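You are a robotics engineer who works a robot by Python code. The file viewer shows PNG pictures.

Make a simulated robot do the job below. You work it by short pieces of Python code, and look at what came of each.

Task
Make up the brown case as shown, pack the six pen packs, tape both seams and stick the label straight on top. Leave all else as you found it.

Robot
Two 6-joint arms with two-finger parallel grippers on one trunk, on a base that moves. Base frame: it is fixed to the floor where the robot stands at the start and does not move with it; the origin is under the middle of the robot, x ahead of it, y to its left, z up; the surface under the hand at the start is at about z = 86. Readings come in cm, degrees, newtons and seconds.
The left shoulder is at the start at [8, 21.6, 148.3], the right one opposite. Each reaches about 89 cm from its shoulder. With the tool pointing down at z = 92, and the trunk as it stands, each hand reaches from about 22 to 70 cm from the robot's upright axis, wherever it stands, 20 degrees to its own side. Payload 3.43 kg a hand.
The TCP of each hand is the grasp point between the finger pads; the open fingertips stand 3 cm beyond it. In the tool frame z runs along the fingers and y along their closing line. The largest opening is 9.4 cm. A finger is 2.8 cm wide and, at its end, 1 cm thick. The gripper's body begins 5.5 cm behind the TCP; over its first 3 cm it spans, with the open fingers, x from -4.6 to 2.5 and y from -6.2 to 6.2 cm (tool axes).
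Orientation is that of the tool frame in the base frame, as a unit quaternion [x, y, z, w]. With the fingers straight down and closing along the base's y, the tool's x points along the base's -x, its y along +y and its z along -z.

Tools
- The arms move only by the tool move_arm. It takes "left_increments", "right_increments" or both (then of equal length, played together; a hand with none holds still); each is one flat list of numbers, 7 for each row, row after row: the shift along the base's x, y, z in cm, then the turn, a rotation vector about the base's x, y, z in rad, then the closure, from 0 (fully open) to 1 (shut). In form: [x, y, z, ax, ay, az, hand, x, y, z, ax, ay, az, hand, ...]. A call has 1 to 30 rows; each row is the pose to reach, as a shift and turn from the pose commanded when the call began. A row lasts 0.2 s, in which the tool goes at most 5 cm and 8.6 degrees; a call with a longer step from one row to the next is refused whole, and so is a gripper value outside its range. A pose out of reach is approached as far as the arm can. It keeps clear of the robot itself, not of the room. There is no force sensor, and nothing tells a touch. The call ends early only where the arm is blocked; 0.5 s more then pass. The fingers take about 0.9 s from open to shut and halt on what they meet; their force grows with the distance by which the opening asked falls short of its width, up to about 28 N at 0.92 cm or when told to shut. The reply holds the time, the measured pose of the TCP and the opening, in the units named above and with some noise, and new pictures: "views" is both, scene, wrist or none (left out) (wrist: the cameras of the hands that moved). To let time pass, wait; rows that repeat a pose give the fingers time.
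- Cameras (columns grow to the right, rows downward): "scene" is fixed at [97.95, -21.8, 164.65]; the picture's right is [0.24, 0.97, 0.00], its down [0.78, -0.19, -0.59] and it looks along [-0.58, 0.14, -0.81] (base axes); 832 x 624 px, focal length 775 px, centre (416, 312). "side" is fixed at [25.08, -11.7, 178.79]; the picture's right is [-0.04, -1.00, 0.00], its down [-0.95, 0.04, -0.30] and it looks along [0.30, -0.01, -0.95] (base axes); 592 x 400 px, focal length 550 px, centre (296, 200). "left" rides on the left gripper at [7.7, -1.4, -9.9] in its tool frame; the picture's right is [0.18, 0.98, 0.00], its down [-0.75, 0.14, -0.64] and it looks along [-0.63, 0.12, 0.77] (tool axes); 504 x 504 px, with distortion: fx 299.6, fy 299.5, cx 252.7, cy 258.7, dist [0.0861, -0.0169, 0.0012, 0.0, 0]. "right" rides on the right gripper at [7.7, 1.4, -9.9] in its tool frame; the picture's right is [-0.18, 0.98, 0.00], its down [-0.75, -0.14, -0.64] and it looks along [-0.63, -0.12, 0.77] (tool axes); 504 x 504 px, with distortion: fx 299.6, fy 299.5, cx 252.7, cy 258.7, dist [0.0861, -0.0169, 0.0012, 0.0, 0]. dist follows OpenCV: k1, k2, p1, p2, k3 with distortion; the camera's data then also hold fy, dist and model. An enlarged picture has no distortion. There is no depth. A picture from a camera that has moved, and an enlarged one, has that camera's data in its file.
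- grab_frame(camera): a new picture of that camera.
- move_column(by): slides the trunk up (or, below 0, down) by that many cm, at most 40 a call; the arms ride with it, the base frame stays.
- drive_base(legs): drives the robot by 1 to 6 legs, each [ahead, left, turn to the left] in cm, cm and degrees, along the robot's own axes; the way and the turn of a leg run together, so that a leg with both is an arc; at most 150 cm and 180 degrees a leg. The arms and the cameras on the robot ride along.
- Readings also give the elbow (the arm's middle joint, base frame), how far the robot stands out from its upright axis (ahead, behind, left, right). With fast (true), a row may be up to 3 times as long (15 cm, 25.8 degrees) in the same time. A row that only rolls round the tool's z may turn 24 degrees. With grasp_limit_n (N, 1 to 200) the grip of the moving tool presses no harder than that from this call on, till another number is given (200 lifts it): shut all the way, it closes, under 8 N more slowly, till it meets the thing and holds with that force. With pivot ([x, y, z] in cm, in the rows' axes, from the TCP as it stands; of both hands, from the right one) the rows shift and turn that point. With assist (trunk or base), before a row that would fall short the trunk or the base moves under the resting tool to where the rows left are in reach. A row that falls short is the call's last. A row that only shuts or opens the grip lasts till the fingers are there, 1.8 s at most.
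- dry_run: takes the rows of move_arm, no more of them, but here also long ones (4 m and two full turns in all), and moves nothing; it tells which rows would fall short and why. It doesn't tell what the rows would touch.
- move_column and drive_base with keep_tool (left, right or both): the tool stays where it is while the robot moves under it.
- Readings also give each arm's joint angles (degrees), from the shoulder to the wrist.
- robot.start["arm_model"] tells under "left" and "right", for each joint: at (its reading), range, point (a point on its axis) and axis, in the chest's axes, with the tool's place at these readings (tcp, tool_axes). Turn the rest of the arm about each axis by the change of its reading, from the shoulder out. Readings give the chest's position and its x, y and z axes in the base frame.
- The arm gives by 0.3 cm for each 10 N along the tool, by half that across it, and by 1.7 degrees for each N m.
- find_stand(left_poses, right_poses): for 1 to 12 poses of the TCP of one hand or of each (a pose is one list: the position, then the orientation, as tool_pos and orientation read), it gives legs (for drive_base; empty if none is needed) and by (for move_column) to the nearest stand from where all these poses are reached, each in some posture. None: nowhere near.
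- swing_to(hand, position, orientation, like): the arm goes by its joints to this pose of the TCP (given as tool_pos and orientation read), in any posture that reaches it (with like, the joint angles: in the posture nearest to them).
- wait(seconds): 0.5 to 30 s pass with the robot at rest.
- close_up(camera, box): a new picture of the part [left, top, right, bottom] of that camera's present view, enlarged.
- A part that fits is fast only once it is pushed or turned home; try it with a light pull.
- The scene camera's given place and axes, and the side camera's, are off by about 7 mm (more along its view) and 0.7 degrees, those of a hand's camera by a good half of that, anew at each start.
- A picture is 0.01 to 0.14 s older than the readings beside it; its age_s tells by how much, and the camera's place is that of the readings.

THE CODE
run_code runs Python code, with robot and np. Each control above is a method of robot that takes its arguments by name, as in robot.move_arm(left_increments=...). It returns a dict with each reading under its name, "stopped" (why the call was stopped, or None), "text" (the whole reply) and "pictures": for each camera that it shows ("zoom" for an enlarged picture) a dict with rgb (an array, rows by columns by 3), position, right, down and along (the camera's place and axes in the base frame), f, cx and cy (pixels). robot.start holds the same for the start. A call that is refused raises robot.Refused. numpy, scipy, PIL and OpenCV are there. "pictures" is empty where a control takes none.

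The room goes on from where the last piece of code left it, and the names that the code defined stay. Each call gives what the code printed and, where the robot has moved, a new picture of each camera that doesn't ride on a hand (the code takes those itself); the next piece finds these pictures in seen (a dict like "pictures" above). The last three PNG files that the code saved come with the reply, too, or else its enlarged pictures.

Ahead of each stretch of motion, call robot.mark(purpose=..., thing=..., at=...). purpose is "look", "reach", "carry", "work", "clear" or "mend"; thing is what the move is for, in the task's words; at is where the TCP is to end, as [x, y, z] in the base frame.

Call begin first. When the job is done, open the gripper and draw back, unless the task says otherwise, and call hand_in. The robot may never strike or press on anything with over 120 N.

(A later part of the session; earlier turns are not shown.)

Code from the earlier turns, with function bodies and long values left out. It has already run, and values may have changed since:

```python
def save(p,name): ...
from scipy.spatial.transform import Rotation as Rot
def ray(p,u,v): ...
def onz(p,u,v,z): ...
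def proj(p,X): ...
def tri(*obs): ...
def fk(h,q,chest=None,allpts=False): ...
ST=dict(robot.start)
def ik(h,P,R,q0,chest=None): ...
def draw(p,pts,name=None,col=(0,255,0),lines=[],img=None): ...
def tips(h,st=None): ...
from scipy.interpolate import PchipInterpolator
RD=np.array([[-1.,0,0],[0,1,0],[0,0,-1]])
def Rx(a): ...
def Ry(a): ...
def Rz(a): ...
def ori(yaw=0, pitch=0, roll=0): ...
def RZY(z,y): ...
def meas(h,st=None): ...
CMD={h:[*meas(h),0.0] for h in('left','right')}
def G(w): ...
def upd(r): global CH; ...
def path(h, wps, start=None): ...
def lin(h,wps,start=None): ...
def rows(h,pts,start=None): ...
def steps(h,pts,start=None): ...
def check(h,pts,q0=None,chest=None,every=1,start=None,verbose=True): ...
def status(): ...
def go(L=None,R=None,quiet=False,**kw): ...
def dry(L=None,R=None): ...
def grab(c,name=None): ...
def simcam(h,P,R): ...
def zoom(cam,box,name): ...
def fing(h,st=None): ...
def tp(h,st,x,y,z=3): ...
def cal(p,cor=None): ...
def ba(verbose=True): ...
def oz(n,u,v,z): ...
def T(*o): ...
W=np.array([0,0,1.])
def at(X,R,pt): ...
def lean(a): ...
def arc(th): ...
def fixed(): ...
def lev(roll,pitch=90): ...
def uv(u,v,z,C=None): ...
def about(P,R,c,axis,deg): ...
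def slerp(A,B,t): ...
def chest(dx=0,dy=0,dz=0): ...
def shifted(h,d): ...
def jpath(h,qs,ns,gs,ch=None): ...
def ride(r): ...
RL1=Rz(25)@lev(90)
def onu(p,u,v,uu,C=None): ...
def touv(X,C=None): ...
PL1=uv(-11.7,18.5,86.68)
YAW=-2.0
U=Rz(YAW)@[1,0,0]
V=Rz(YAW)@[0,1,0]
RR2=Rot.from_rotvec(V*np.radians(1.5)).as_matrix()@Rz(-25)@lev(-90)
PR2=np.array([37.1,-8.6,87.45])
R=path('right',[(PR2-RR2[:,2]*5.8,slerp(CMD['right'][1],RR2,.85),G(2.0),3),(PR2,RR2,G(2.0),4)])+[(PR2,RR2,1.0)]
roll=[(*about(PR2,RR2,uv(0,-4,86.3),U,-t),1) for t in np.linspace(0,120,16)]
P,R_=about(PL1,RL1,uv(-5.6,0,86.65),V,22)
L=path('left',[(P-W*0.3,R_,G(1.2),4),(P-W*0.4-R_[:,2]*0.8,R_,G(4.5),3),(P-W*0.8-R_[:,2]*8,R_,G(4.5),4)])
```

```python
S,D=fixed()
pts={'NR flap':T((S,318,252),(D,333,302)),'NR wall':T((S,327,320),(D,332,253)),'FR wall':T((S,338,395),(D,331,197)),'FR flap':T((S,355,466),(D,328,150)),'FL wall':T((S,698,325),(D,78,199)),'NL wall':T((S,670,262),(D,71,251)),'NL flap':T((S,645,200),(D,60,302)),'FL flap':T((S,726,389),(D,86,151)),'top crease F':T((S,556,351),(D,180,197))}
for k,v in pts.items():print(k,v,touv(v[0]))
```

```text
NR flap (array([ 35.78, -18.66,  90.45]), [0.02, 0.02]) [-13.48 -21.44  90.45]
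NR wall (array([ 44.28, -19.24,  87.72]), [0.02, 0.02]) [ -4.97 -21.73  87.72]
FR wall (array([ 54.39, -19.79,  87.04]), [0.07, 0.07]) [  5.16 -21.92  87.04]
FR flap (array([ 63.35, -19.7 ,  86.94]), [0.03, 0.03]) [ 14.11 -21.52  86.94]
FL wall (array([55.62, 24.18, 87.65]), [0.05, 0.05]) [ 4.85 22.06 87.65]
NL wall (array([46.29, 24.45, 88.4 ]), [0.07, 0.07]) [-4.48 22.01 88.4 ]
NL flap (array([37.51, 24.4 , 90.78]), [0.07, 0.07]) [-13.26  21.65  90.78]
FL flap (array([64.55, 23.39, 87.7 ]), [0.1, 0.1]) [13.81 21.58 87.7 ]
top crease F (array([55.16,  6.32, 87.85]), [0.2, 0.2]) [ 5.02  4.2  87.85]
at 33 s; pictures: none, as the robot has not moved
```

```python
PR2=CMD['right'][0].copy();RR2=CMD['right'][1].copy();cpv=uv(-5,-3.9,87.3)
def rollpose(t,sh=0,dz=-1.05):
    P,R_=about(PR2,RR2,cpv,U,-t);return (P+V*sh+W*dz,R_,1.0)
R=[rollpose(t,sh,dz) for t,sh,dz in[(2,0,-.3),(6,0,-.7),(11,0,-1.0),(17,-.3,-1.05),(24,-1,-1.05),(31,-2,-1.05),(38,-3,-1.05),(44,-3.8,-1.05),(46,-4,-1.05)]]
check('right',R)
robot.mark(purpose='work',thing='brown case',at=list(R[-1][0]))
go(None,R)
pl_=grab('left','a.png');pr_=grab('right','b.png')
```

```text
right n 9 step 1.0 7.0 bad [] 
  min [ -47.   -0.    0.   52. -120.  -80.   -2.] max [-42.   4.   0.  57. -98. -76.  30.] end [ -42.   -0.    0.   55. -120.  -78.   -2.]
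left [32.07 18.71 91.05] err [-0.    0.19 -0.04] ang 0.2 w 4.53 q [-33. -23.   0. 101. -74. -54.  -8.]
right [ 37.05 -10.17  91.65] err [ 0.01  0.05 -0.06] ang 0.8 w 0.73 q [ -42.    0.    0.   55. -120.  -79.   -1.]
t 35.3 chest [-9.89, 0.1, 143.22]
at 35 s; pictures: scene, side, a.png, b.png
```

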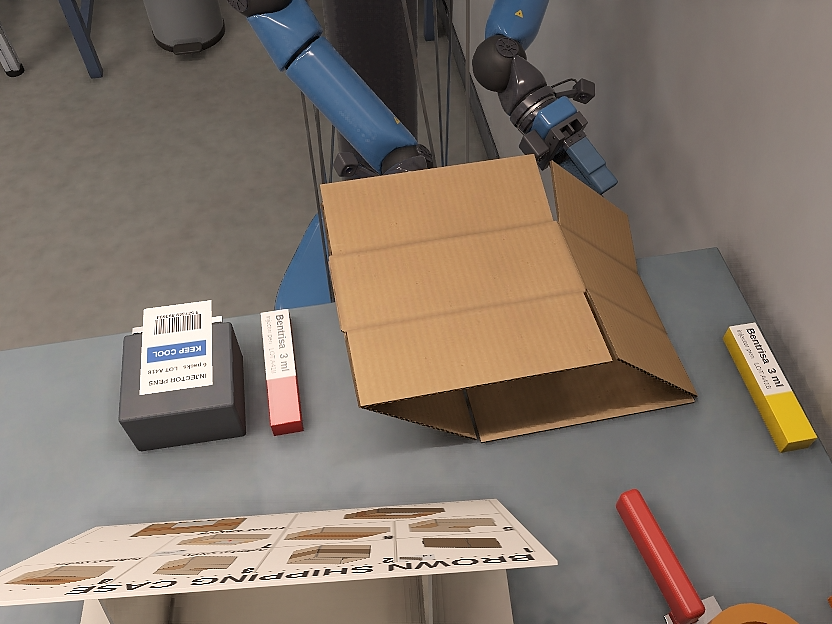

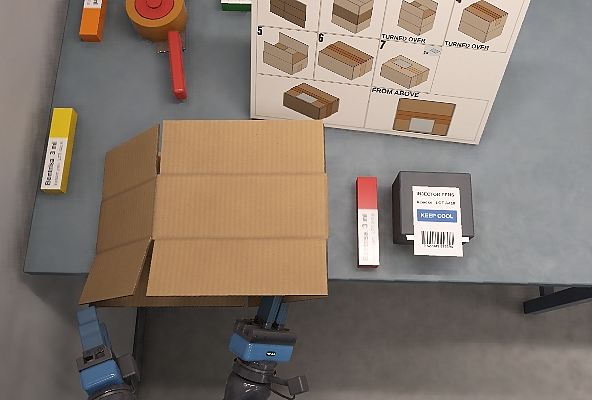

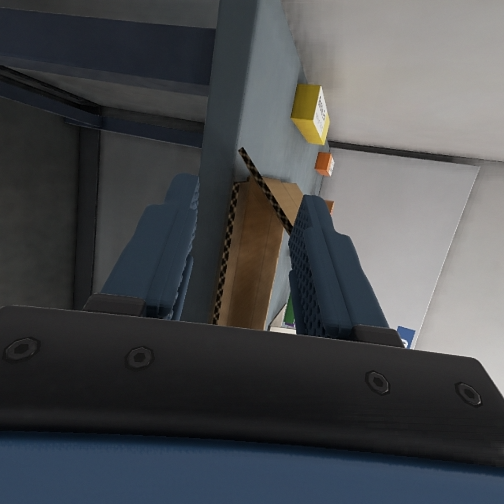

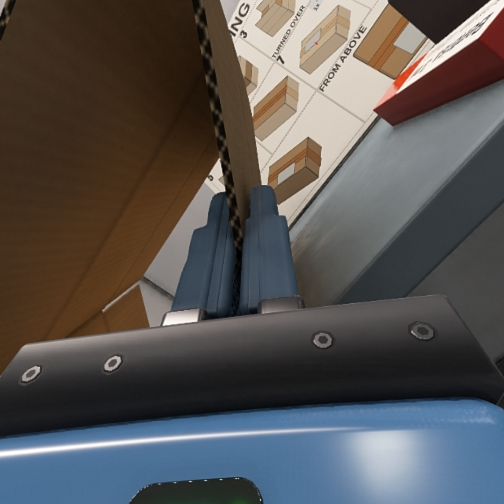

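```python
R=[rollpose(t,sh) for t,sh in[(51,-4.7),(59,-5.8),(67,-6.9),(75,-8),(83,-9),(91,-9.8),(99,-10.4),(106,-10.8),(110,-11),(110,-11),(105,-11),(98,-11),(91,-11),(87,-11)]]
check('right',R)
robot.mark(purpose='work',thing='brown case',at=list(R[-1][0]))
go(None,R)
pl_=grab('left','a.png');pr_=grab('right','b.png')
```

```text
right n 14 step 0.9 8.0 bad [] 
  min [ -40.   -7.    0.   56. -159.  -78.  -41.] max [ -27.   -1.    0.   60. -123.  -64.   -5.] end [ -28.   -7.    0.   60. -148.  -68.  -25.]
left [32.05 18.71 91.06] err [-0.02  0.19 -0.03] ang 0.2 w 4.53 q [-33. -23.   0. 101. -74. -54.  -8.]
right [ 37.05 -12.41  93.73] err [ 0.08 -0.02  0.04] ang 0.5 w 0.74 q [ -28.   -6.    0.   59. -148.  -69.  -24.]
t 38.6 chest [-9.92, 0.1, 143.22]
at 39 s; pictures: scene, side, a.png, b.png
```

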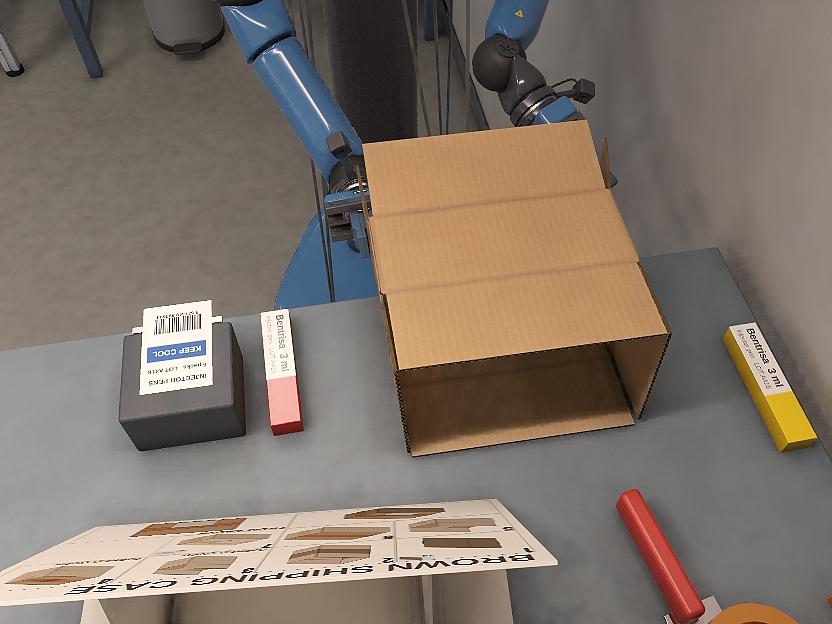

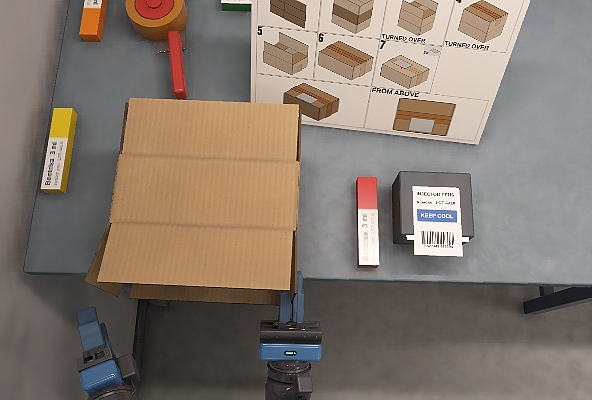

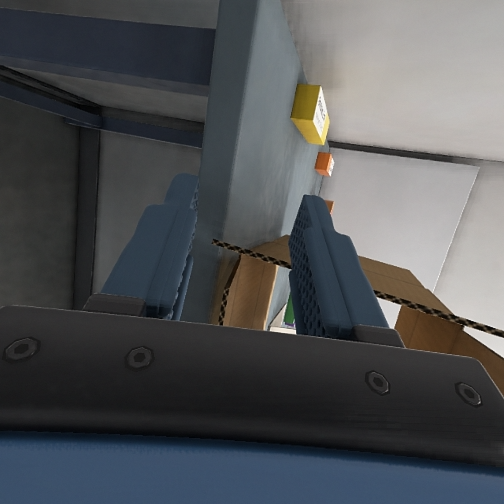

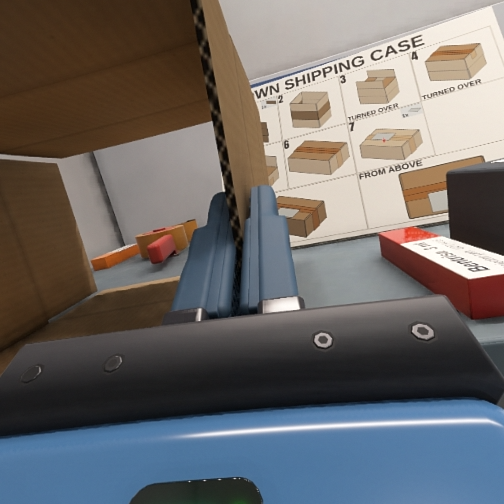

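```python
S,D=fixed()
zs=zoom('scene',[340,100,700,470],'a.png');zd=zoom('side',[70,85,330,315],'b.png');zoom('right',[245,20,504,250],'c.png');
```

```text
at 39 s; pictures: a.png, b.png, c.png
```

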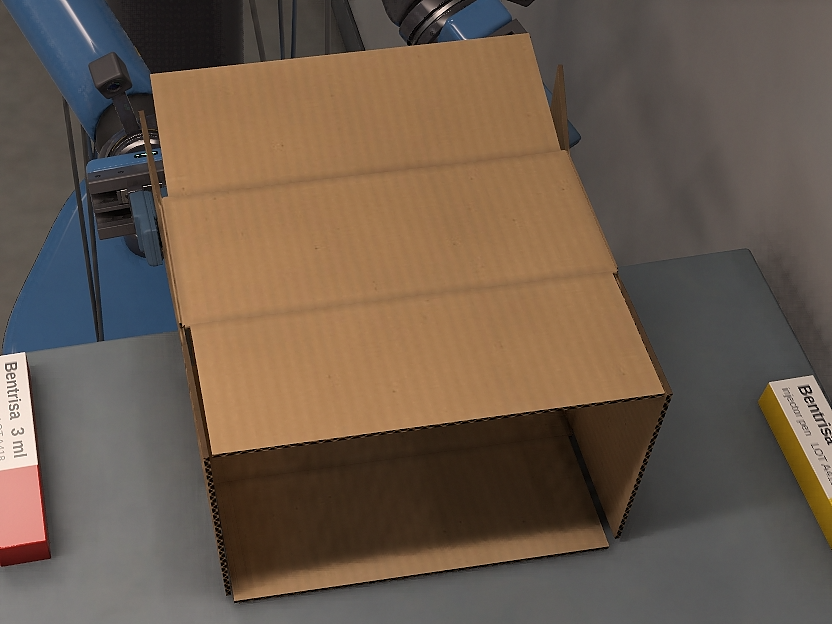

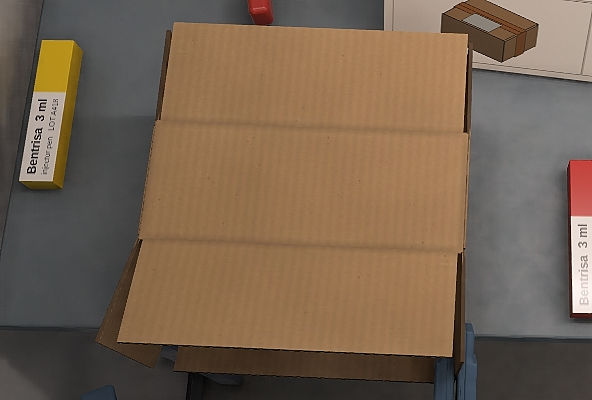

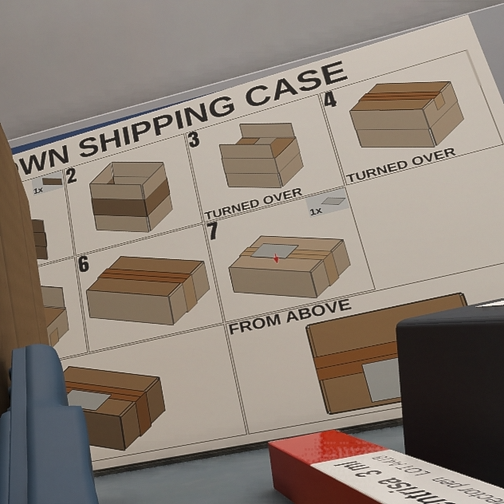

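```python
P_={'tFLf':T((zs,665,393),(zd,173,23)),'tFRf':T((zs,212,455),(zd,467,34)),'tFL':T((zs,617,271),(zd,156,121)),'tFR':T((zs,184,325),(zd,468,133)),'tNL':T((zs,567,151),(zd,140,238)),'tNR':T((zs,163,197),(zd,463,253)),
'tNLf':T((zs,528,33),(zd,118,341)),'tNRf':T((zs,151,74),(zd,453,357)),'LflapTop':T((zs,562,65),(zd,96,340)),'LflapBot':T((zd,154,368),(pl_,212,241)),'RflapTop':T((zs,141,112),(zd,458,376))}
for k,v in P_.items():print(k,v)
print('bottom far flap',oz(zs,234,600,86.35),oz(zs,608,546,86.35),'L far flap bottom',oz(zs,619,539,86.7),'R',oz(zs,229,595,86.7))
print(meas('right'))
```

```text
tFLf (array([ 65.35,  10.84, 104.87]), [0.1, 0.1])
tFRf (array([ 63.29, -14.37, 104.89]), [0.13, 0.13])
tFL (array([ 56.44,  11.9 , 104.57]), [0.09, 0.09])
tFR (array([ 54.3 , -14.  , 104.66]), [0.05, 0.05])
tNL (array([ 46.42,  12.74, 104.43]), [0.02, 0.02])
tNR (array([ 44.12, -13.13, 104.39]), [0.02, 0.02])
tNLf (array([ 37.74,  13.06, 106.77]), [0.08, 0.08])
tNRf (array([ 35.53, -12.  , 106.62]), [0.02, 0.02])
LflapTop (array([ 38.39,  15.79, 103.96]), [0.06, 0.06])
LflapBot (array([38.63, 16.67, 86.8 ]), [0.11, 0.11])
RflapTop (array([ 34.6 , -12.52, 102.53]), [0.21, 0.21])
bottom far flap [ 63.41 -13.34  86.35] [65.58 11.88 86.35] L far flap bottom [65.42 12.65 86.7 ] R [ 63.14 -13.61  86.7 ]
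(array([ 37.05, -12.41,  93.73]), array([[-0.43, -0.06,  0.9 ],
       [-0.03, -1.  , -0.08],
       [ 0.9 , -0.06,  0.43]]))
at 39 s; pictures: none, as the robot has not moved
```

```python
YAW=-4.85; U=Rz(YAW)@[1,0,0]; V=Rz(YAW)@[0,1,0]
piv=np.array([64.5,-0.73,86.0]); CE=np.array([53.0,-1.5,86.0]); pend=CE-U*9.3
P0_,R0_=CMD['right'][0].copy(),CMD['right'][1].copy()
R=[]
for s in np.linspace(0,1,19)[1:]:
    e=s*s*(3-2*s)*0.5+0.5*s; ph=90*e
    P,R_=about(P0_,R0_,piv,V,ph); R.append((P+(pend-piv)*e+W*(2.0*np.sin(np.pi*e)**0.8 if e<1 else 0),R_,1.0))
QR=check('right',R);print(QR[::3].round(),R[-1][0])
RLp=Rz(YAW)@Ry(-12)@Rz(-90)@RD;print(RLp)
a=CMD['left'][1]
L=path('left',[([29,22,100],slerp(a,RLp,.15),G(5),6),([31,19,117],slerp(a,RLp,.6),G(6),7),([37,12,121],Ry(-12)@slerp(a,RLp,.95),G(7),5)])
QL=check('left',L);print(QL[::3].round())
dry(L,R)
```

```text
right n 18 step 2.4 6.2 bad [] 
  min [ -30.  -23.    0.   70. -145. -109. -166.] max [ -9.  25.   0. 134.  -6. -34. -29.] end [  -9.   25.    0.  109.   -6. -109. -166.]
[[ -28.  -11.    0.   70. -145.  -61.  -29.]
 [ -30.  -21.    0.  100. -119.  -40.  -58.]
 [ -28.  -22.    0.  124.  -60.  -38. -118.]
 [ -21.   -8.    0.  134.  -25.  -67. -154.]
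 [ -14.    9.    0.  129.  -14.  -94. -164.]
 [ -10.   21.    0.  116.   -8. -106. -166.]] [ 50.22 -15.26 112.45]
[[ 0.08  0.97  0.21]
 [ 1.   -0.08 -0.02]
 [-0.    0.21 -0.98]]
left n 18 step 2.9 3.9 bad [(9, 0.7, 10), (10, 2.1, 11), (11, 2.7, 11), (12, 2.7, 5), (13, 3.3, 2), (14, 4.0, 1), (15, 4.9, 1), (16, 5.6, 3), (17, 6.0, 4)] 
  min [ -32.  -33.    0.  105.  -71. -115.  -86.] max [-14.  11.   0. 147. -10. -52. -13.] end [ -18.   11.    0.  139.  -10. -115.  -83.]
[[ -32.  -26.    0.  105.  -71.  -53.  -13.]
 [ -26.  -31.    0.  119.  -58.  -52.  -29.]
 [ -21.  -32.    0.  133.  -40.  -59.  -52.]
 [ -17.  -20.    0.  147.  -24.  -87.  -75.]
 [ -15.    1.    0.  147.  -18. -115.  -86.]
 [ -16.    4.    0.  146.  -13. -115.  -85.]]
left hand would fall short: row 10, 11, 12, 13, 14, 15, 16, 17, 18 (row 10: joint 3 at its end (1 is at the shoulder); short by 1.3 cm and 2.0 degrees; no clear posture reaches the last pose from here; it does with the base -14.1 cm ahead and 14.1 to the left; it does with the tool turned by [18.0, -23.0, 9.0] degrees about the base axes; with assist the robot looks for a place from which the rows are in reach)
at 39 s; pictures: scene, side
```

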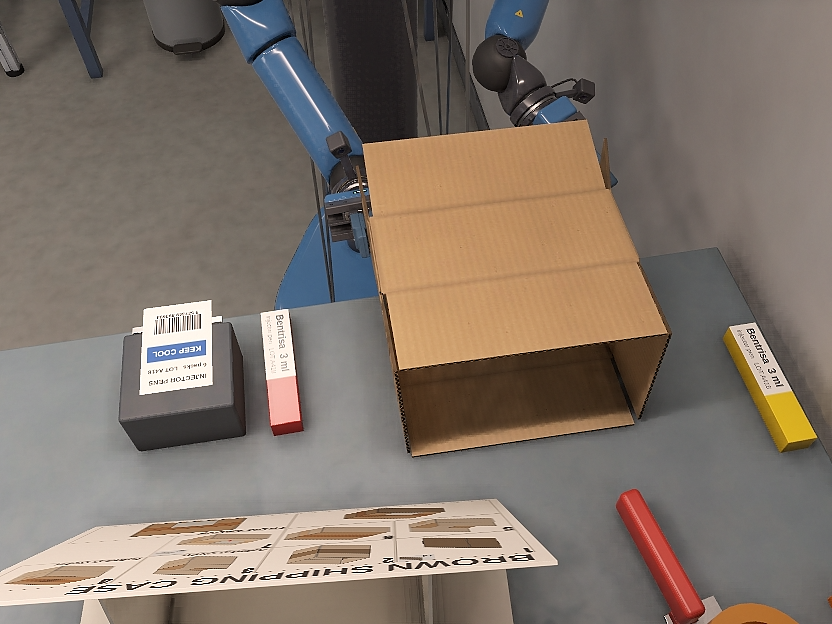

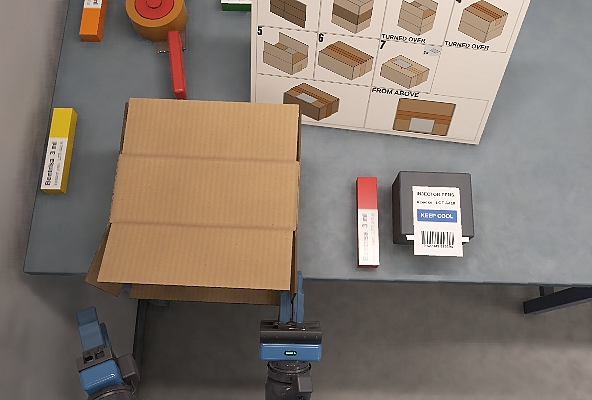

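```python
L=path('left',[([30,23,97],slerp(a,RLp,.15),G(5),6),([32,24,110],slerp(a,RLp,.55),G(7),10)])
QL=check('left',L);dry(L,R)
robot.mark(purpose='carry',thing='brown case',at=list(R[-1][0]))
go(L,R)
pl_=grab('left','a.png');pr_=grab('right','b.png')
```

```text
left n 16 step 1.6 2.4 bad [] 
  min [-31. -31.   0. 105. -71. -97. -90.] max [ -2. -12.   0. 145. -10. -47. -13.] end [ -2. -12.   0. 145. -10. -97. -90.]
every row is in reach
left [ 32.    24.15 110.14] err [0.   0.15 0.14] ang 0.2 w 7.06 q [ -2. -12.   0. 145. -10. -96. -90.]
right [ 50.33 -15.15 112.47] err [0.11 0.11 0.02] ang 0.3 w 0.74 q [  -9.   25.    0.  109.   -7. -109. -166.]
t 42.5 chest [-9.93, 0.12, 143.23]
at 43 s; pictures: scene, side, a.png, b.png
```

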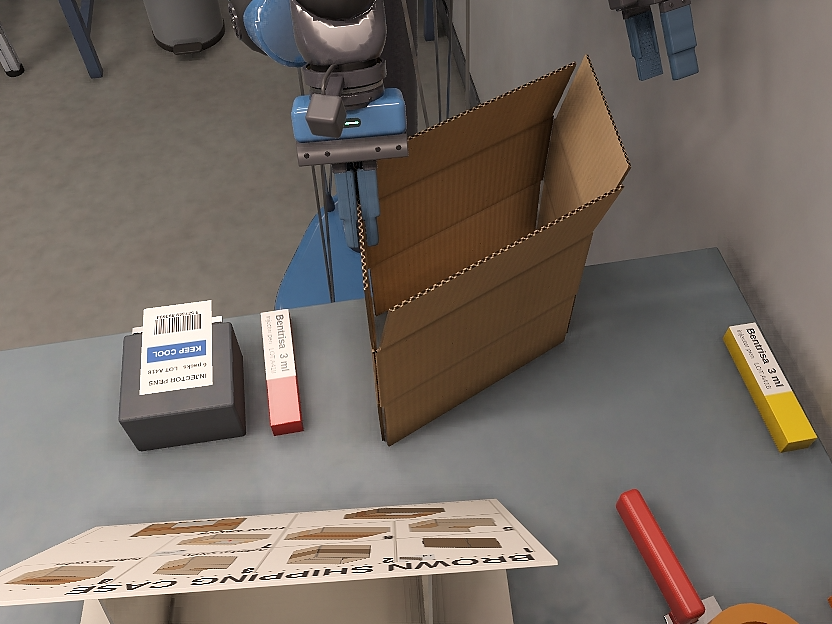

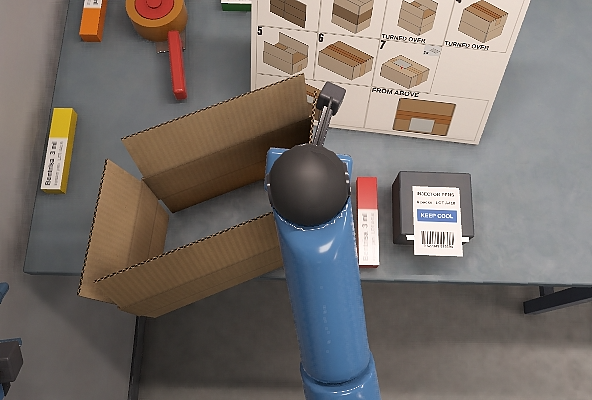

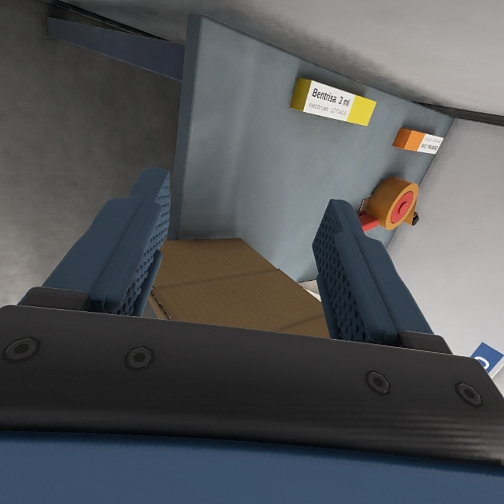

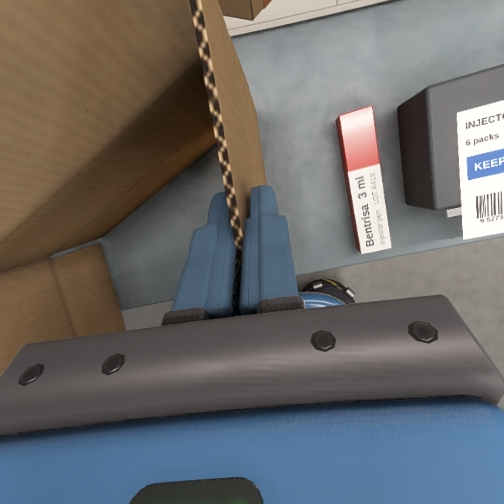

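```python
S,D=fixed()
P_={'far long top R':T((S,388,311),(D,304,74)),'far long top L':T((S,623,186),(D,123,139)),'left short top F':T((S,631,167),(D,107,160)),'left short top N':T((S,586,55),(D,78,293)),'near long top L':T((S,574,64),(D,95,281)),
'FL crease':T((S,594,231),(D,143,179)),'NL crease':T((S,554,117),(D,121,308)),'FL bottom':T((S,564,340),(D,173,212)),'FR crease':T((S,377,350),(D,310,119))}
for k,v in P_.items():print(k,v)
print('FR bottom',oz(S,389,445,86),'NL bottom',oz(D,152,317,86))
```

```text
far long top R (array([ 63.04, -15.08, 113.97]), [0.14, 0.14])
far long top L (array([ 54.57,   8.59, 114.03]), [0.0, 0.0])
left short top F (array([ 51.98,  10.62, 113.5 ]), [0.01, 0.01])
left short top N (array([ 35.19,  12.78, 113.53]), [0.18, 0.18])
near long top L (array([ 36.51,  10.87, 113.68]), [0.14, 0.14])
FL crease (array([ 52.3 ,   8.32, 105.36]), [0.11, 0.11])
NL crease (array([ 34.41,  10.57, 104.81]), [0.07, 0.07])
FL bottom (array([53.03,  8.07, 86.32]), [0.07, 0.07])
FR crease (array([ 60.81, -15.93, 105.  ]), [0.06, 0.06])
FR bottom [ 61.37 -15.49  86.  ] NL bottom [35.11 11.06 86.  ]
at 43 s; pictures: none, as the robot has not moved
```

```python
Pm,Rm=meas('right');M=Rm@RR2.T
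print('corner from hand',Pm+M@(cpv-PR2))
robot.mark(purpose='reach',thing='brown case',at=[36,2,112])
r=robot.move_column(by=7,keep_tool='right');upd(r);print(r['stopped']);CMD['left'][:2]=meas('left');status()
def dirv(a): return np.array([np.cos(np.radians(a)),np.sin(np.radians(a)),0])
def Lpose(c,lam,out,s=17,r=7,lift=0):
    t=dirv(lam);n=dirv(lam+90)   # n: outward of the near long wall
    up=W*np.cos(np.radians(out))+n*np.sin(np.radians(out))
    z=-up;x=t;R_=np.c_[x,np.cross(z,x),z]
    return np.array([c[0],c[1],105.0+lift])+t*s+up*r+n*0.15,R_
c0=np.array([42.9,-13.7]);P,R_=Lpose(c0,109.3,10);print(P,R_)
a=CMD['left'][1]
L=path('left',[(P+W*7.5+[-1,3,0],slerp(a,R_,.9),G(8.5),7),(P+W*5.5+dirv(19.3)*1.3,R_,G(8.5),2),(P+dirv(19.3)*1.5,R_,G(8.5),3)])
check('left',L);dry(L)
```

```text
corner from hand [ 42.99 -13.9  104.96]
None
left [ 31.95  24.13 117.  ] err [0. 0. 0.] ang 0.0 w 7.06 q [ -2. -12.   0. 146. -10. -96. -90.]
right [ 50.29 -15.17 112.44] err [ 0.07  0.09 -0.01] ang 0.5 w 0.74 q [  -9.   19.    0.  103.   -6.  -98. -164.]
t 44.3 chest [-10.01, 0.1, 150.23]
[ 35.99   1.89 111.89] [[-0.33  0.93  0.16]
 [ 0.94  0.33  0.06]
 [ 0.    0.17 -0.98]]
left n 12 step 3.8 4.2 bad [(2, 1.4, 5), (3, 3.0, 5), (4, 4.4, 5), (5, 5.6, 4), (6, 6.6, 4), (7, 6.2, 5), (8, 5.4, 4), (9, 4.4, 1), (10, 3.1, 1), (11, 1.7, 1)] 
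  min [ -30.   -7.    0.  109.  -19. -115.  -83.] max [ -11.   16.    0.  145.   -9. -106.  -46.] end [ -29.   15.    0.  109.   -9. -115.  -46.]
left hand would fall short: row 3, 4, 5, 6, 7, 8, 9, 10, 11, 12 (row 3: joint 5 at its end (1 is at the shoulder); short by 2.1 cm and 3.0 degrees; no clear posture reaches the last pose from here; it does with the base -7.1 cm ahead and 7.1 to the left; it does with the tool turned by [5.0, -14.0, 0.0] degrees about the base axes; with assist the robot looks for a place from which the rows are in reach)
at 44 s; pictures: scene, side
```

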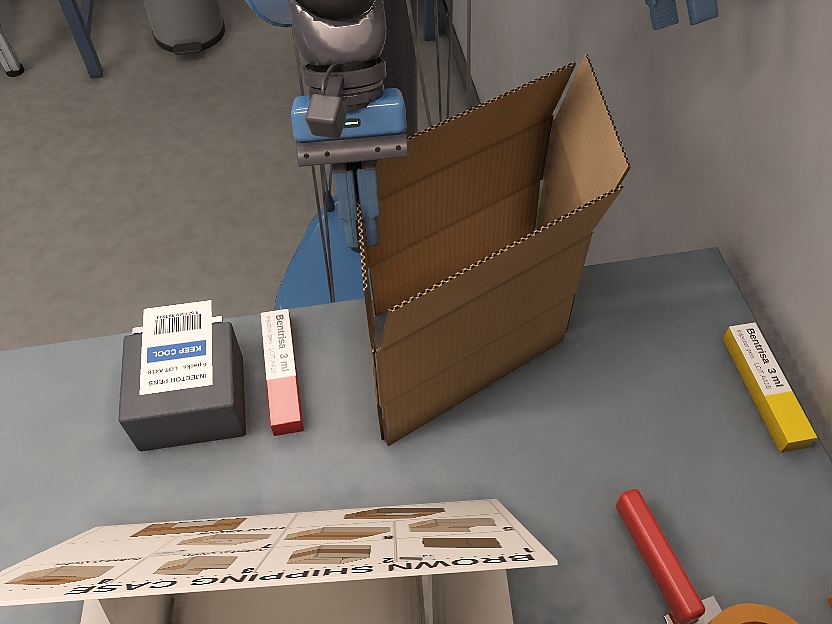

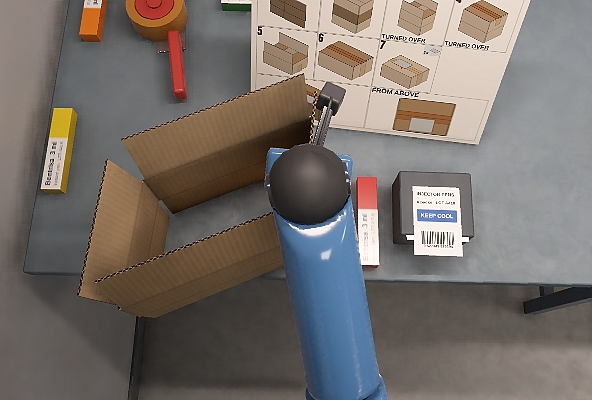

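```python
def Lpose(c,lam,out,s=15,r=7.2,lift=0,beta=20):
    t=dirv(lam);n=dirv(lam+90)
    up=W*np.cos(np.radians(out))+n*np.sin(np.radians(out))
    cb,sb=np.cos(np.radians(beta)),np.sin(np.radians(beta))
    z=-(up*cb+t*sb);x=t*cb-up*sb;R_=np.c_[x,np.cross(z,x),z]
    return np.array([c[0],c[1],105.1+lift])+t*s+up*r+n*0.15,R_
c0=np.array([42.95,-13.8]);P,R_=Lpose(c0,109.3,8)
a=CMD['left'][1];nin=dirv(19.3)
L=path('left',[(P+W*6.3+nin*1.0+dirv(109.3)*4,Ry(-14)@slerp(a,R_,.9),G(8),6),(P+W*3+nin*2.0+dirv(109.3)*1,Ry(-6)@R_,G(7),2),(P+nin*1.5,R_,G(6),2)])+[(P+nin*0.7,R_,G(3)),(P,R_,1.0),(P,R_,1.0)]
QL=check('left',L);dry(L)
PRc,RRc=CMD['right'][0].copy(),CMD['right'][1].copy()
def Rpose(c,psi,lift=0):
    P,R_=about(PRc,RRc,np.array([*c0,0]),W,psi+7.2);return P+np.array([c[0]-c0[0],c[1]-c0[1],lift]),R_
def shear(keys):
    K=np.array(keys,float);T_=np.r_[0,np.cumsum(K[1:,0])];X=PchipInterpolator(T_,K[:,1:])(np.arange(1,T_[-1]+1))
    return [(*Lpose(x[:2],x[3],x[4],lift=x[5]),1.0) for x in X],[(*Rpose(x[:2],x[2],x[5]),1.0) for x in X]
# rows, cx, cy, psi, lam, out, lift
keys=[(0,*c0,-7.2,109.3,8,0),(4,42,-13.7,-7,92,20,.7),(10,29.8,-11.5,-4,31,24,.8),(10,43.1,-13.8,-5,85,12,.6),(2,43.1,-13.8,-5,85,6,0)]
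L2,R2=shear(keys);Q=check('left',L2,QL[-1],start=L[-1]);Q2=check('right',R2)
print(min(np.linalg.norm((l[0]-l[1][:,2]*d1)-(r[0]-r[1][:,2]*d2)) for l,r in zip(L2,R2) for d1 in(8,14,20.5) for d2 in(8,14,20.5)))
```

```text
left n 13 step 4.7 5.4 bad [] 
  min [ -25.   -8.    0.  115.  -11. -108.  -81.] max [ -10.   12.    0.  144.   10. -102.  -43.] end [ -25.   10.    0.  117.    9. -107.  -43.]
every row is in reach
left n 26 step 0.8 8.2 bad [] 
  min [ -25.    8.    0.   96.    8. -112. -123.] max [ -14.   22.    0.  119.   33. -100.  -48.] end [ -17.   22.    0.   99.   20. -110.  -71.]
right n 26 step 2.0 0.4 bad [] 
  min [ -17.    2.    0.  103.   -8. -106. -167.] max [  -9.   20.    0.  128.   -5.  -98. -162.] end [  -9.   19.    0.  103.   -5.  -98. -167.]
17.378708298157882
at 44 s; pictures: scene, side
```

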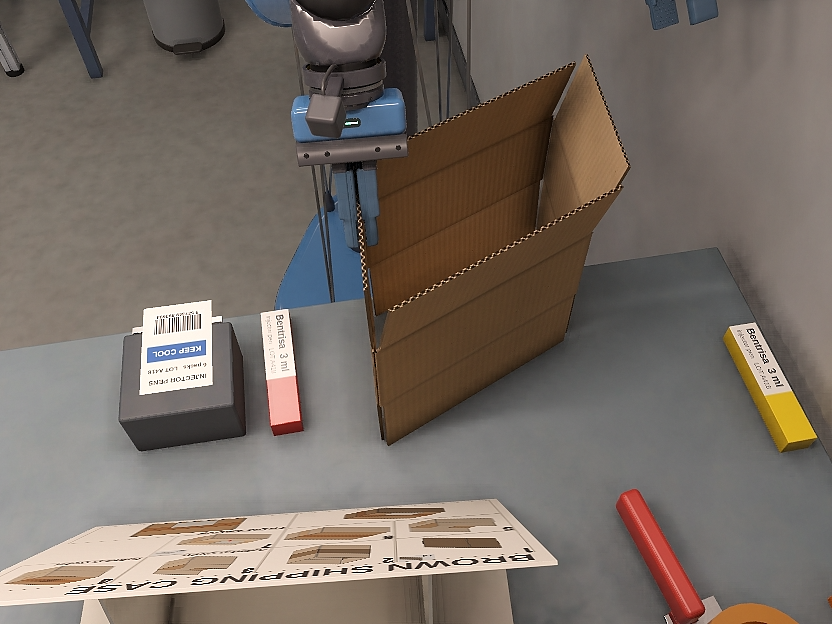

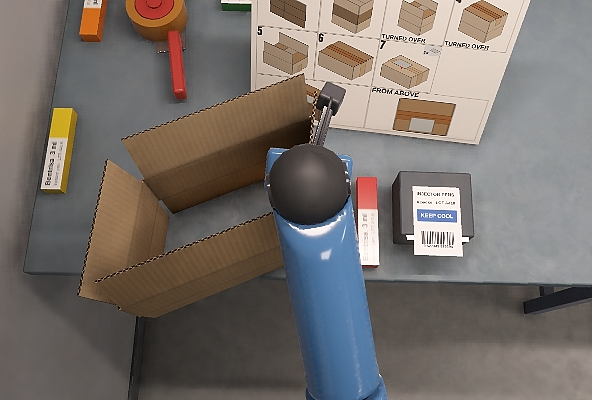

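```python
robot.mark(purpose='reach',thing='brown case',at=list(L[-1][0]))
go(L[:-1])
pl_=grab('left','a.png')
```

```text
left [ 37.02  -0.06 112.37] err [ 0.12 -0.04  0.14] ang 0.5 w 0.75 q [ -25.   10.    0.  117.   10. -108.  -43.]
right [ 50.2  -15.17 112.61] err [-0.02  0.09  0.16] ang 0.4 w 0.74 q [  -9.   19.    0.  104.   -6.  -98. -165.]
t 47.0 chest [-10.06, 0.07, 150.23]
at 47 s; pictures: scene, side, a.png
```

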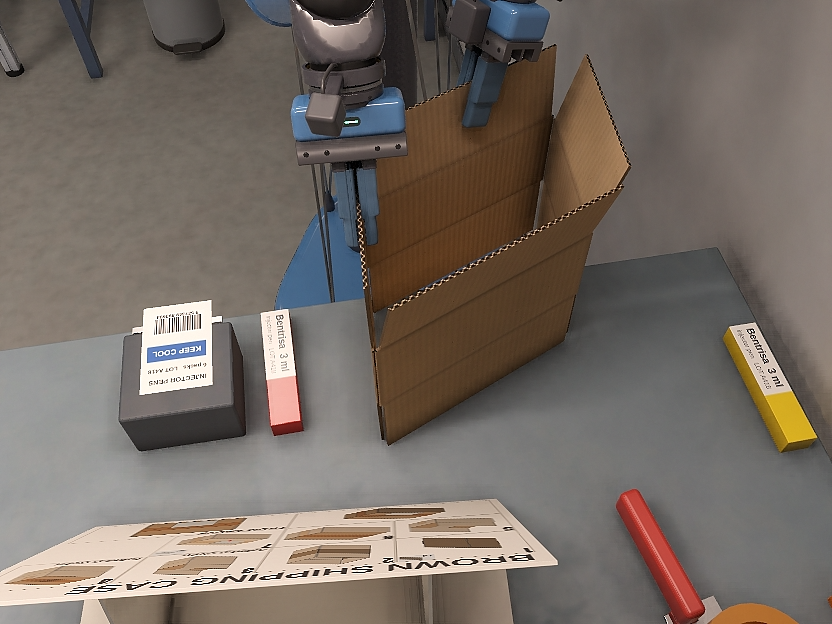

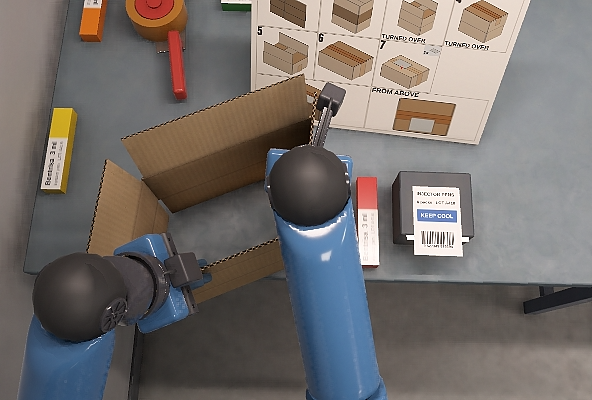

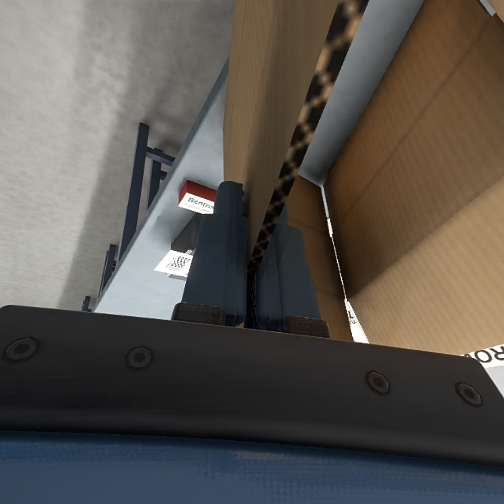

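```python
robot.mark(purpose='work',thing='brown case',at=list(L2[13][0]))
go(L2[:14],R2[:14])
```

```text
left [ 41.25  -0.84 112.38] err [ 0.18  0.3  -0.1 ] ang 1.6 w 0.84 q [ -15.   22.    0.   96.   33. -113. -122.]
right [ 37.12 -12.77 113.2 ] err [-0.02 -0.21 -0.05] ang 2.5 w 0.92 q [ -18.    2.    0.  128.  -10. -106. -160.]
t 50.2 chest [-9.88, 0.04, 150.18]
at 50 s; pictures: scene, side
```

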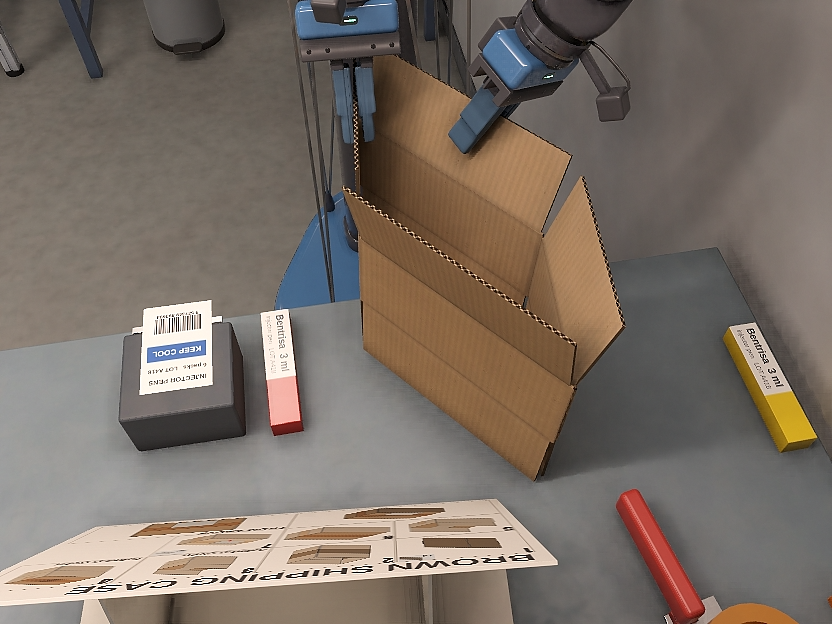

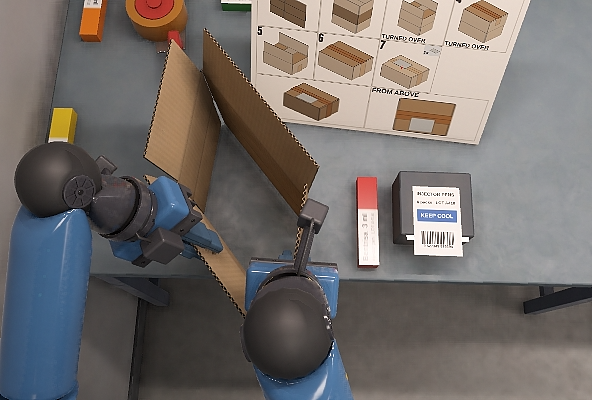

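```python
S,D=fixed()
FR=T((S,358,242),(D,301,218))[0];FL=T((S,574,385),(D,202,69))[0];NL=T((S,543,234),(D,204,213))[0]
print(FR,FL,NL,np.degrees(np.arctan2(*(FL-FR)[1::-1])),np.degrees(np.arctan2(*(FL-NL)[1::-1])))
```

```text
[ 46.19 -14.41 103.14] [ 69.13  -0.13 106.12] [ 48.6    2.34 101.93] 31.903011383675558 -6.849860399368979
at 50 s; pictures: none, as the robot has not moved
```

```python
robot.mark(purpose='work',thing='brown case',at=list(L2[-1][0]))
go(L2[14:],R2[14:])
def dang(h):
    P,R=meas(h);return np.degrees(Rot.from_matrix(R@CMD[h][1].T).as_rotvec())
print(dang('left'),dang('right'))
```

```text
left [ 43.48   1.23 112.41] err [-0.03  0.01  0.15] ang 0.5 w 0.72 q [ -17.   22.    0.  100.   20. -110.  -70.]
right [ 50.65 -15.06 112.55] err [ 0.23 -0.08  0.1 ] ang 0.1 w 0.69 q [  -9.   20.    0.  103.   -5.  -98. -167.]
t 52.9 chest [-9.95, -0.05, 150.29]
[-0.32  0.09  0.34] [ 0.03  0.05 -0.04]
at 53 s; pictures: scene, side
```

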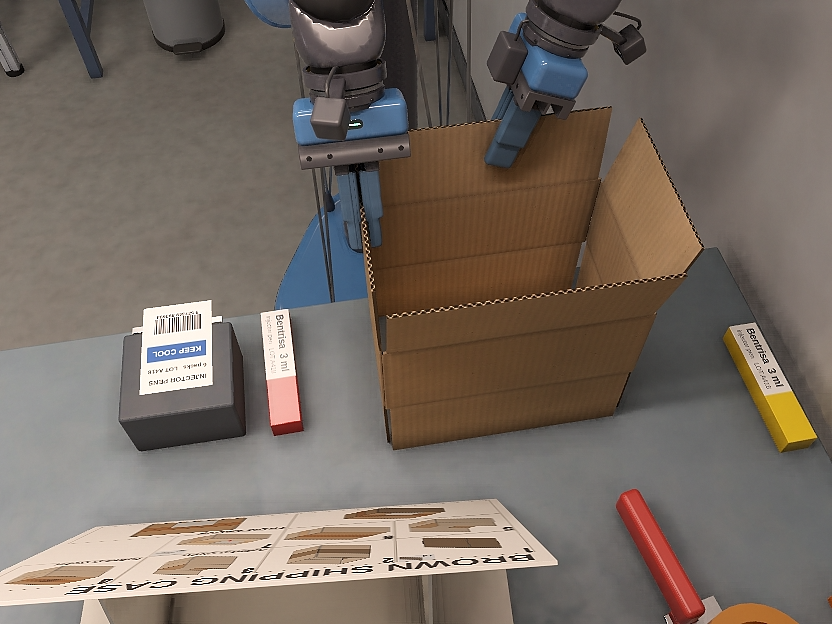

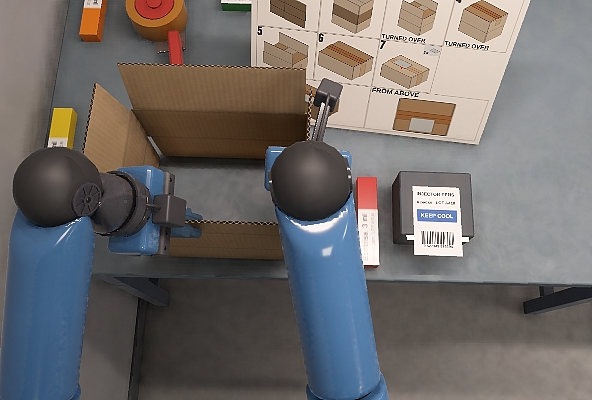

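```python
YAW=-5; U=Rz(YAW)@[1,0,0]; V=Rz(YAW)@[0,1,0]
def tool(leanL=0,pitch=0,yaw=0,Y=None):
    # leanL>0: wrist to the left; pitch>0: wrist toward the robot; yaw: spin about the tool axis (0: camera near, -90: camera left)
    return Rz(YAW if Y is None else Y)@Ry(-pitch)@Rx(-leanL)@Rz(yaw)@RD
P,R_=CMD['left'][0].copy(),CMD['left'][1].copy()
RLs=tool(24,16,-90);print(RLs)
tipL=np.array([53.0,15.6,111.3]);PLs=at(tipL,RLs,[-1.4,0,3])
L=path('left',[(P-R_[:,2]*0.5,None,G(3.5),2),(P-R_[:,2]*6.3,tool(22,14,-90),G(3.5),3),(PLs+W*4.2+V*0.5,tool(26,22,-90),G(3.5),5),(PLs,RLs,G(3.5),3)])
check('left',L);dry(L)
```

```text
[[ 0.19  0.96  0.22]
 [ 0.9  -0.08 -0.43]
 [-0.39  0.28 -0.88]]
left n 13 step 5.1 2.7 bad [] 
  min [ -17.   21.    0.   89.   20. -114.  -95.] max [   8.   29.    0.  112.   31. -105.  -71.] end [   6.   28.    0.   89.   28. -105.  -95.]
every row is in reach
at 53 s; pictures: scene, side
```

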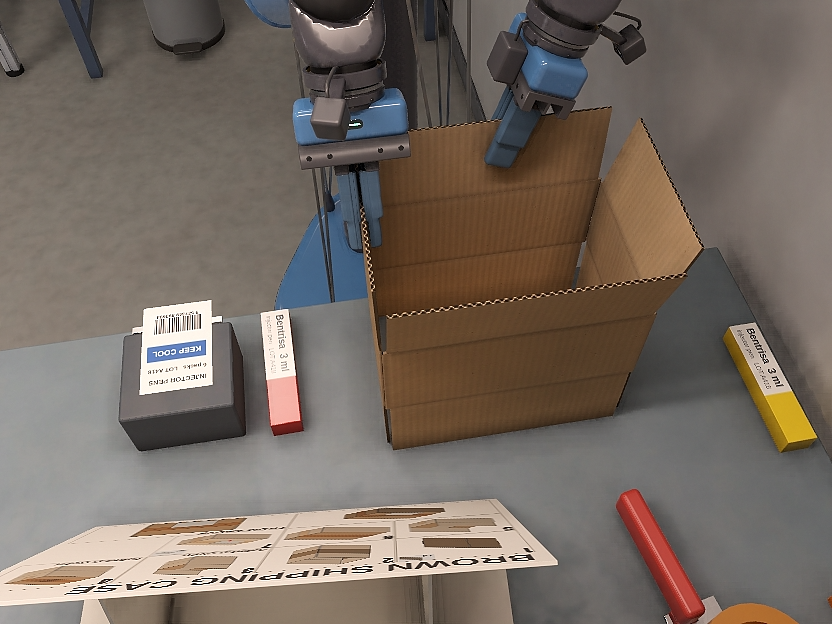

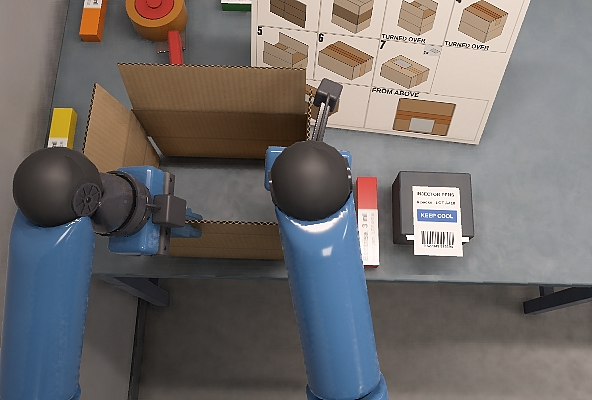

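```python
robot.mark(purpose='clear',thing='brown case',at=list(L[4][0]))
go(L[:5])
zs=zoom('scene',[350,90,720,460],'a.png');zd=zoom('side',[70,50,330,275],'b.png')
```

```text
left [ 43.19   3.59 118.2 ] err [0.11 0.17 0.05] ang 0.2 w 3.51 q [ -14.   21.    0.  112.   22. -114.  -72.]
right [ 50.64 -15.07 112.54] err [ 0.22 -0.09  0.09] ang 0.2 w 0.69 q [  -9.   20.    0.  103.   -5.  -98. -166.]
t 54.4 chest [-9.96, -0.06, 150.27]
at 54 s; pictures: scene, side, a.png, b.png
```

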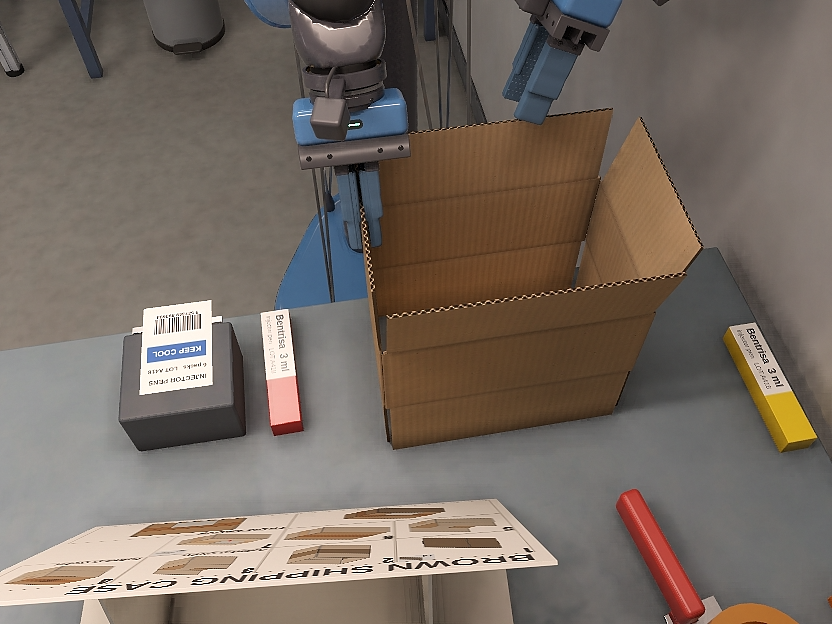

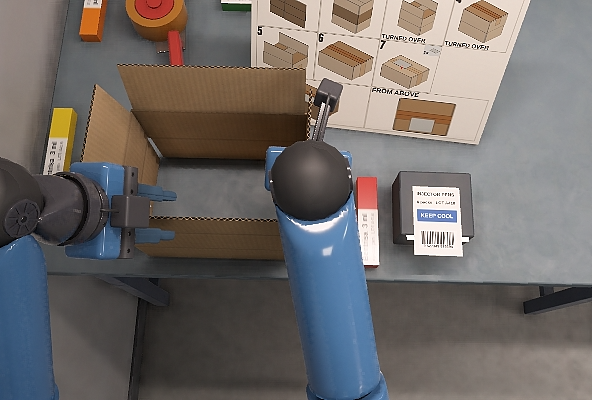

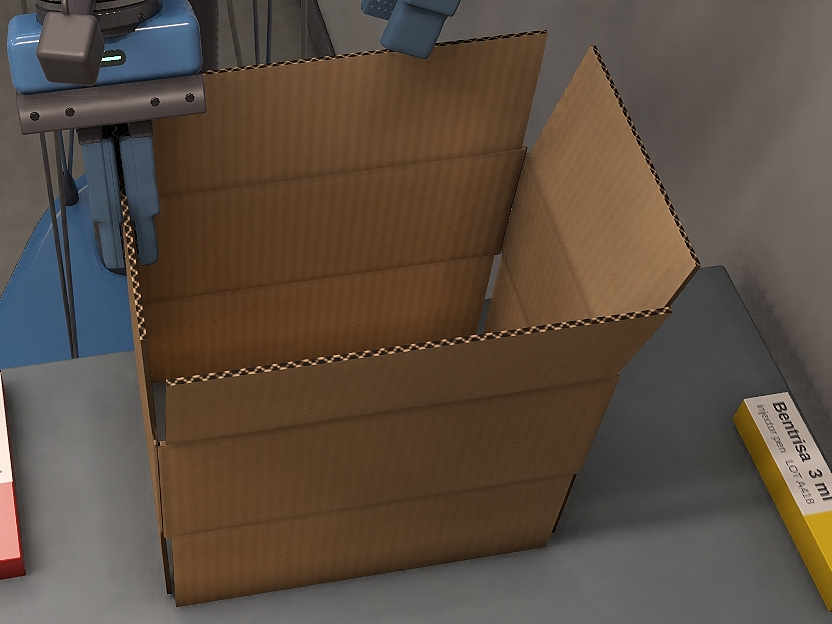

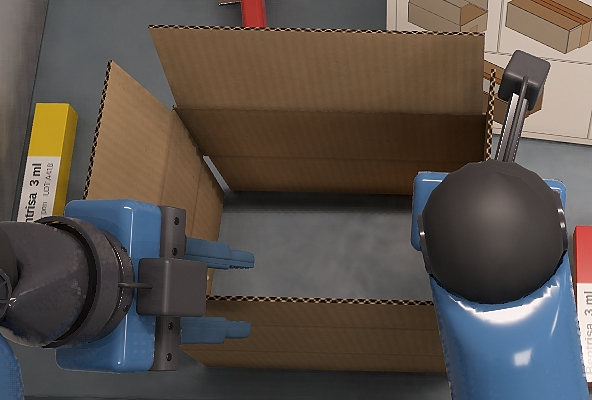

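```python
P_={'far top R':T((zs,166,383),(zd,483,33)),'far top L':T((zs,671,310),(zd,150,27)),'left top F':T((zs,699,266),(zd,110,61)),'right top F':T((zs,144,338),(zd,494,69)),'FL crease':T((zs,619,375),(zd,173,107)),'FR crease':T((zs,160,443),(zd,486,119))}
for k,v in P_.items():print(k,v)
print('near top L',oz(zs,547,31,114.0),'near top mid',oz(zd,210,298,114),oz(zd,430,304,114),'NL crease',oz(zs,526,147,105.1),'left top N',oz(zs,593,46,113.5))
print('bottom far',oz(zs,177,606,86),oz(zs,546,546,86),'bottom near',oz(zd,205,366,86),oz(zd,445,375,86))
```

```text
far top R (array([ 63.74, -15.29, 114.16]), [0.18, 0.18])
far top L (array([ 65.31,   9.79, 114.08]), [0.04, 0.04])
left top F (array([ 62.76,  12.7 , 113.69]), [0.07, 0.07])
right top F (array([ 60.78, -15.85, 114.03]), [0.05, 0.05])
FL crease (array([ 63.14,  10.42, 105.31]), [0.06, 0.06])
FR crease (array([ 61.19, -15.46, 104.95]), [0.04, 0.04])
near top L [ 44.38  11.76 114.  ] near top mid [ 43.98   4.55 114.  ] [ 42.94 -10.51 114.  ] NL crease [ 45.03  12.06 105.1 ] left top N [ 45.73  14.21 113.5 ]
bottom far [ 62.   -15.14  86.  ] [63.65 10.12 86.  ] bottom near [45.44 12.   86.  ] [ 43.61 -11.05  86.  ]
at 54 s; pictures: none, as the robot has not moved
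```

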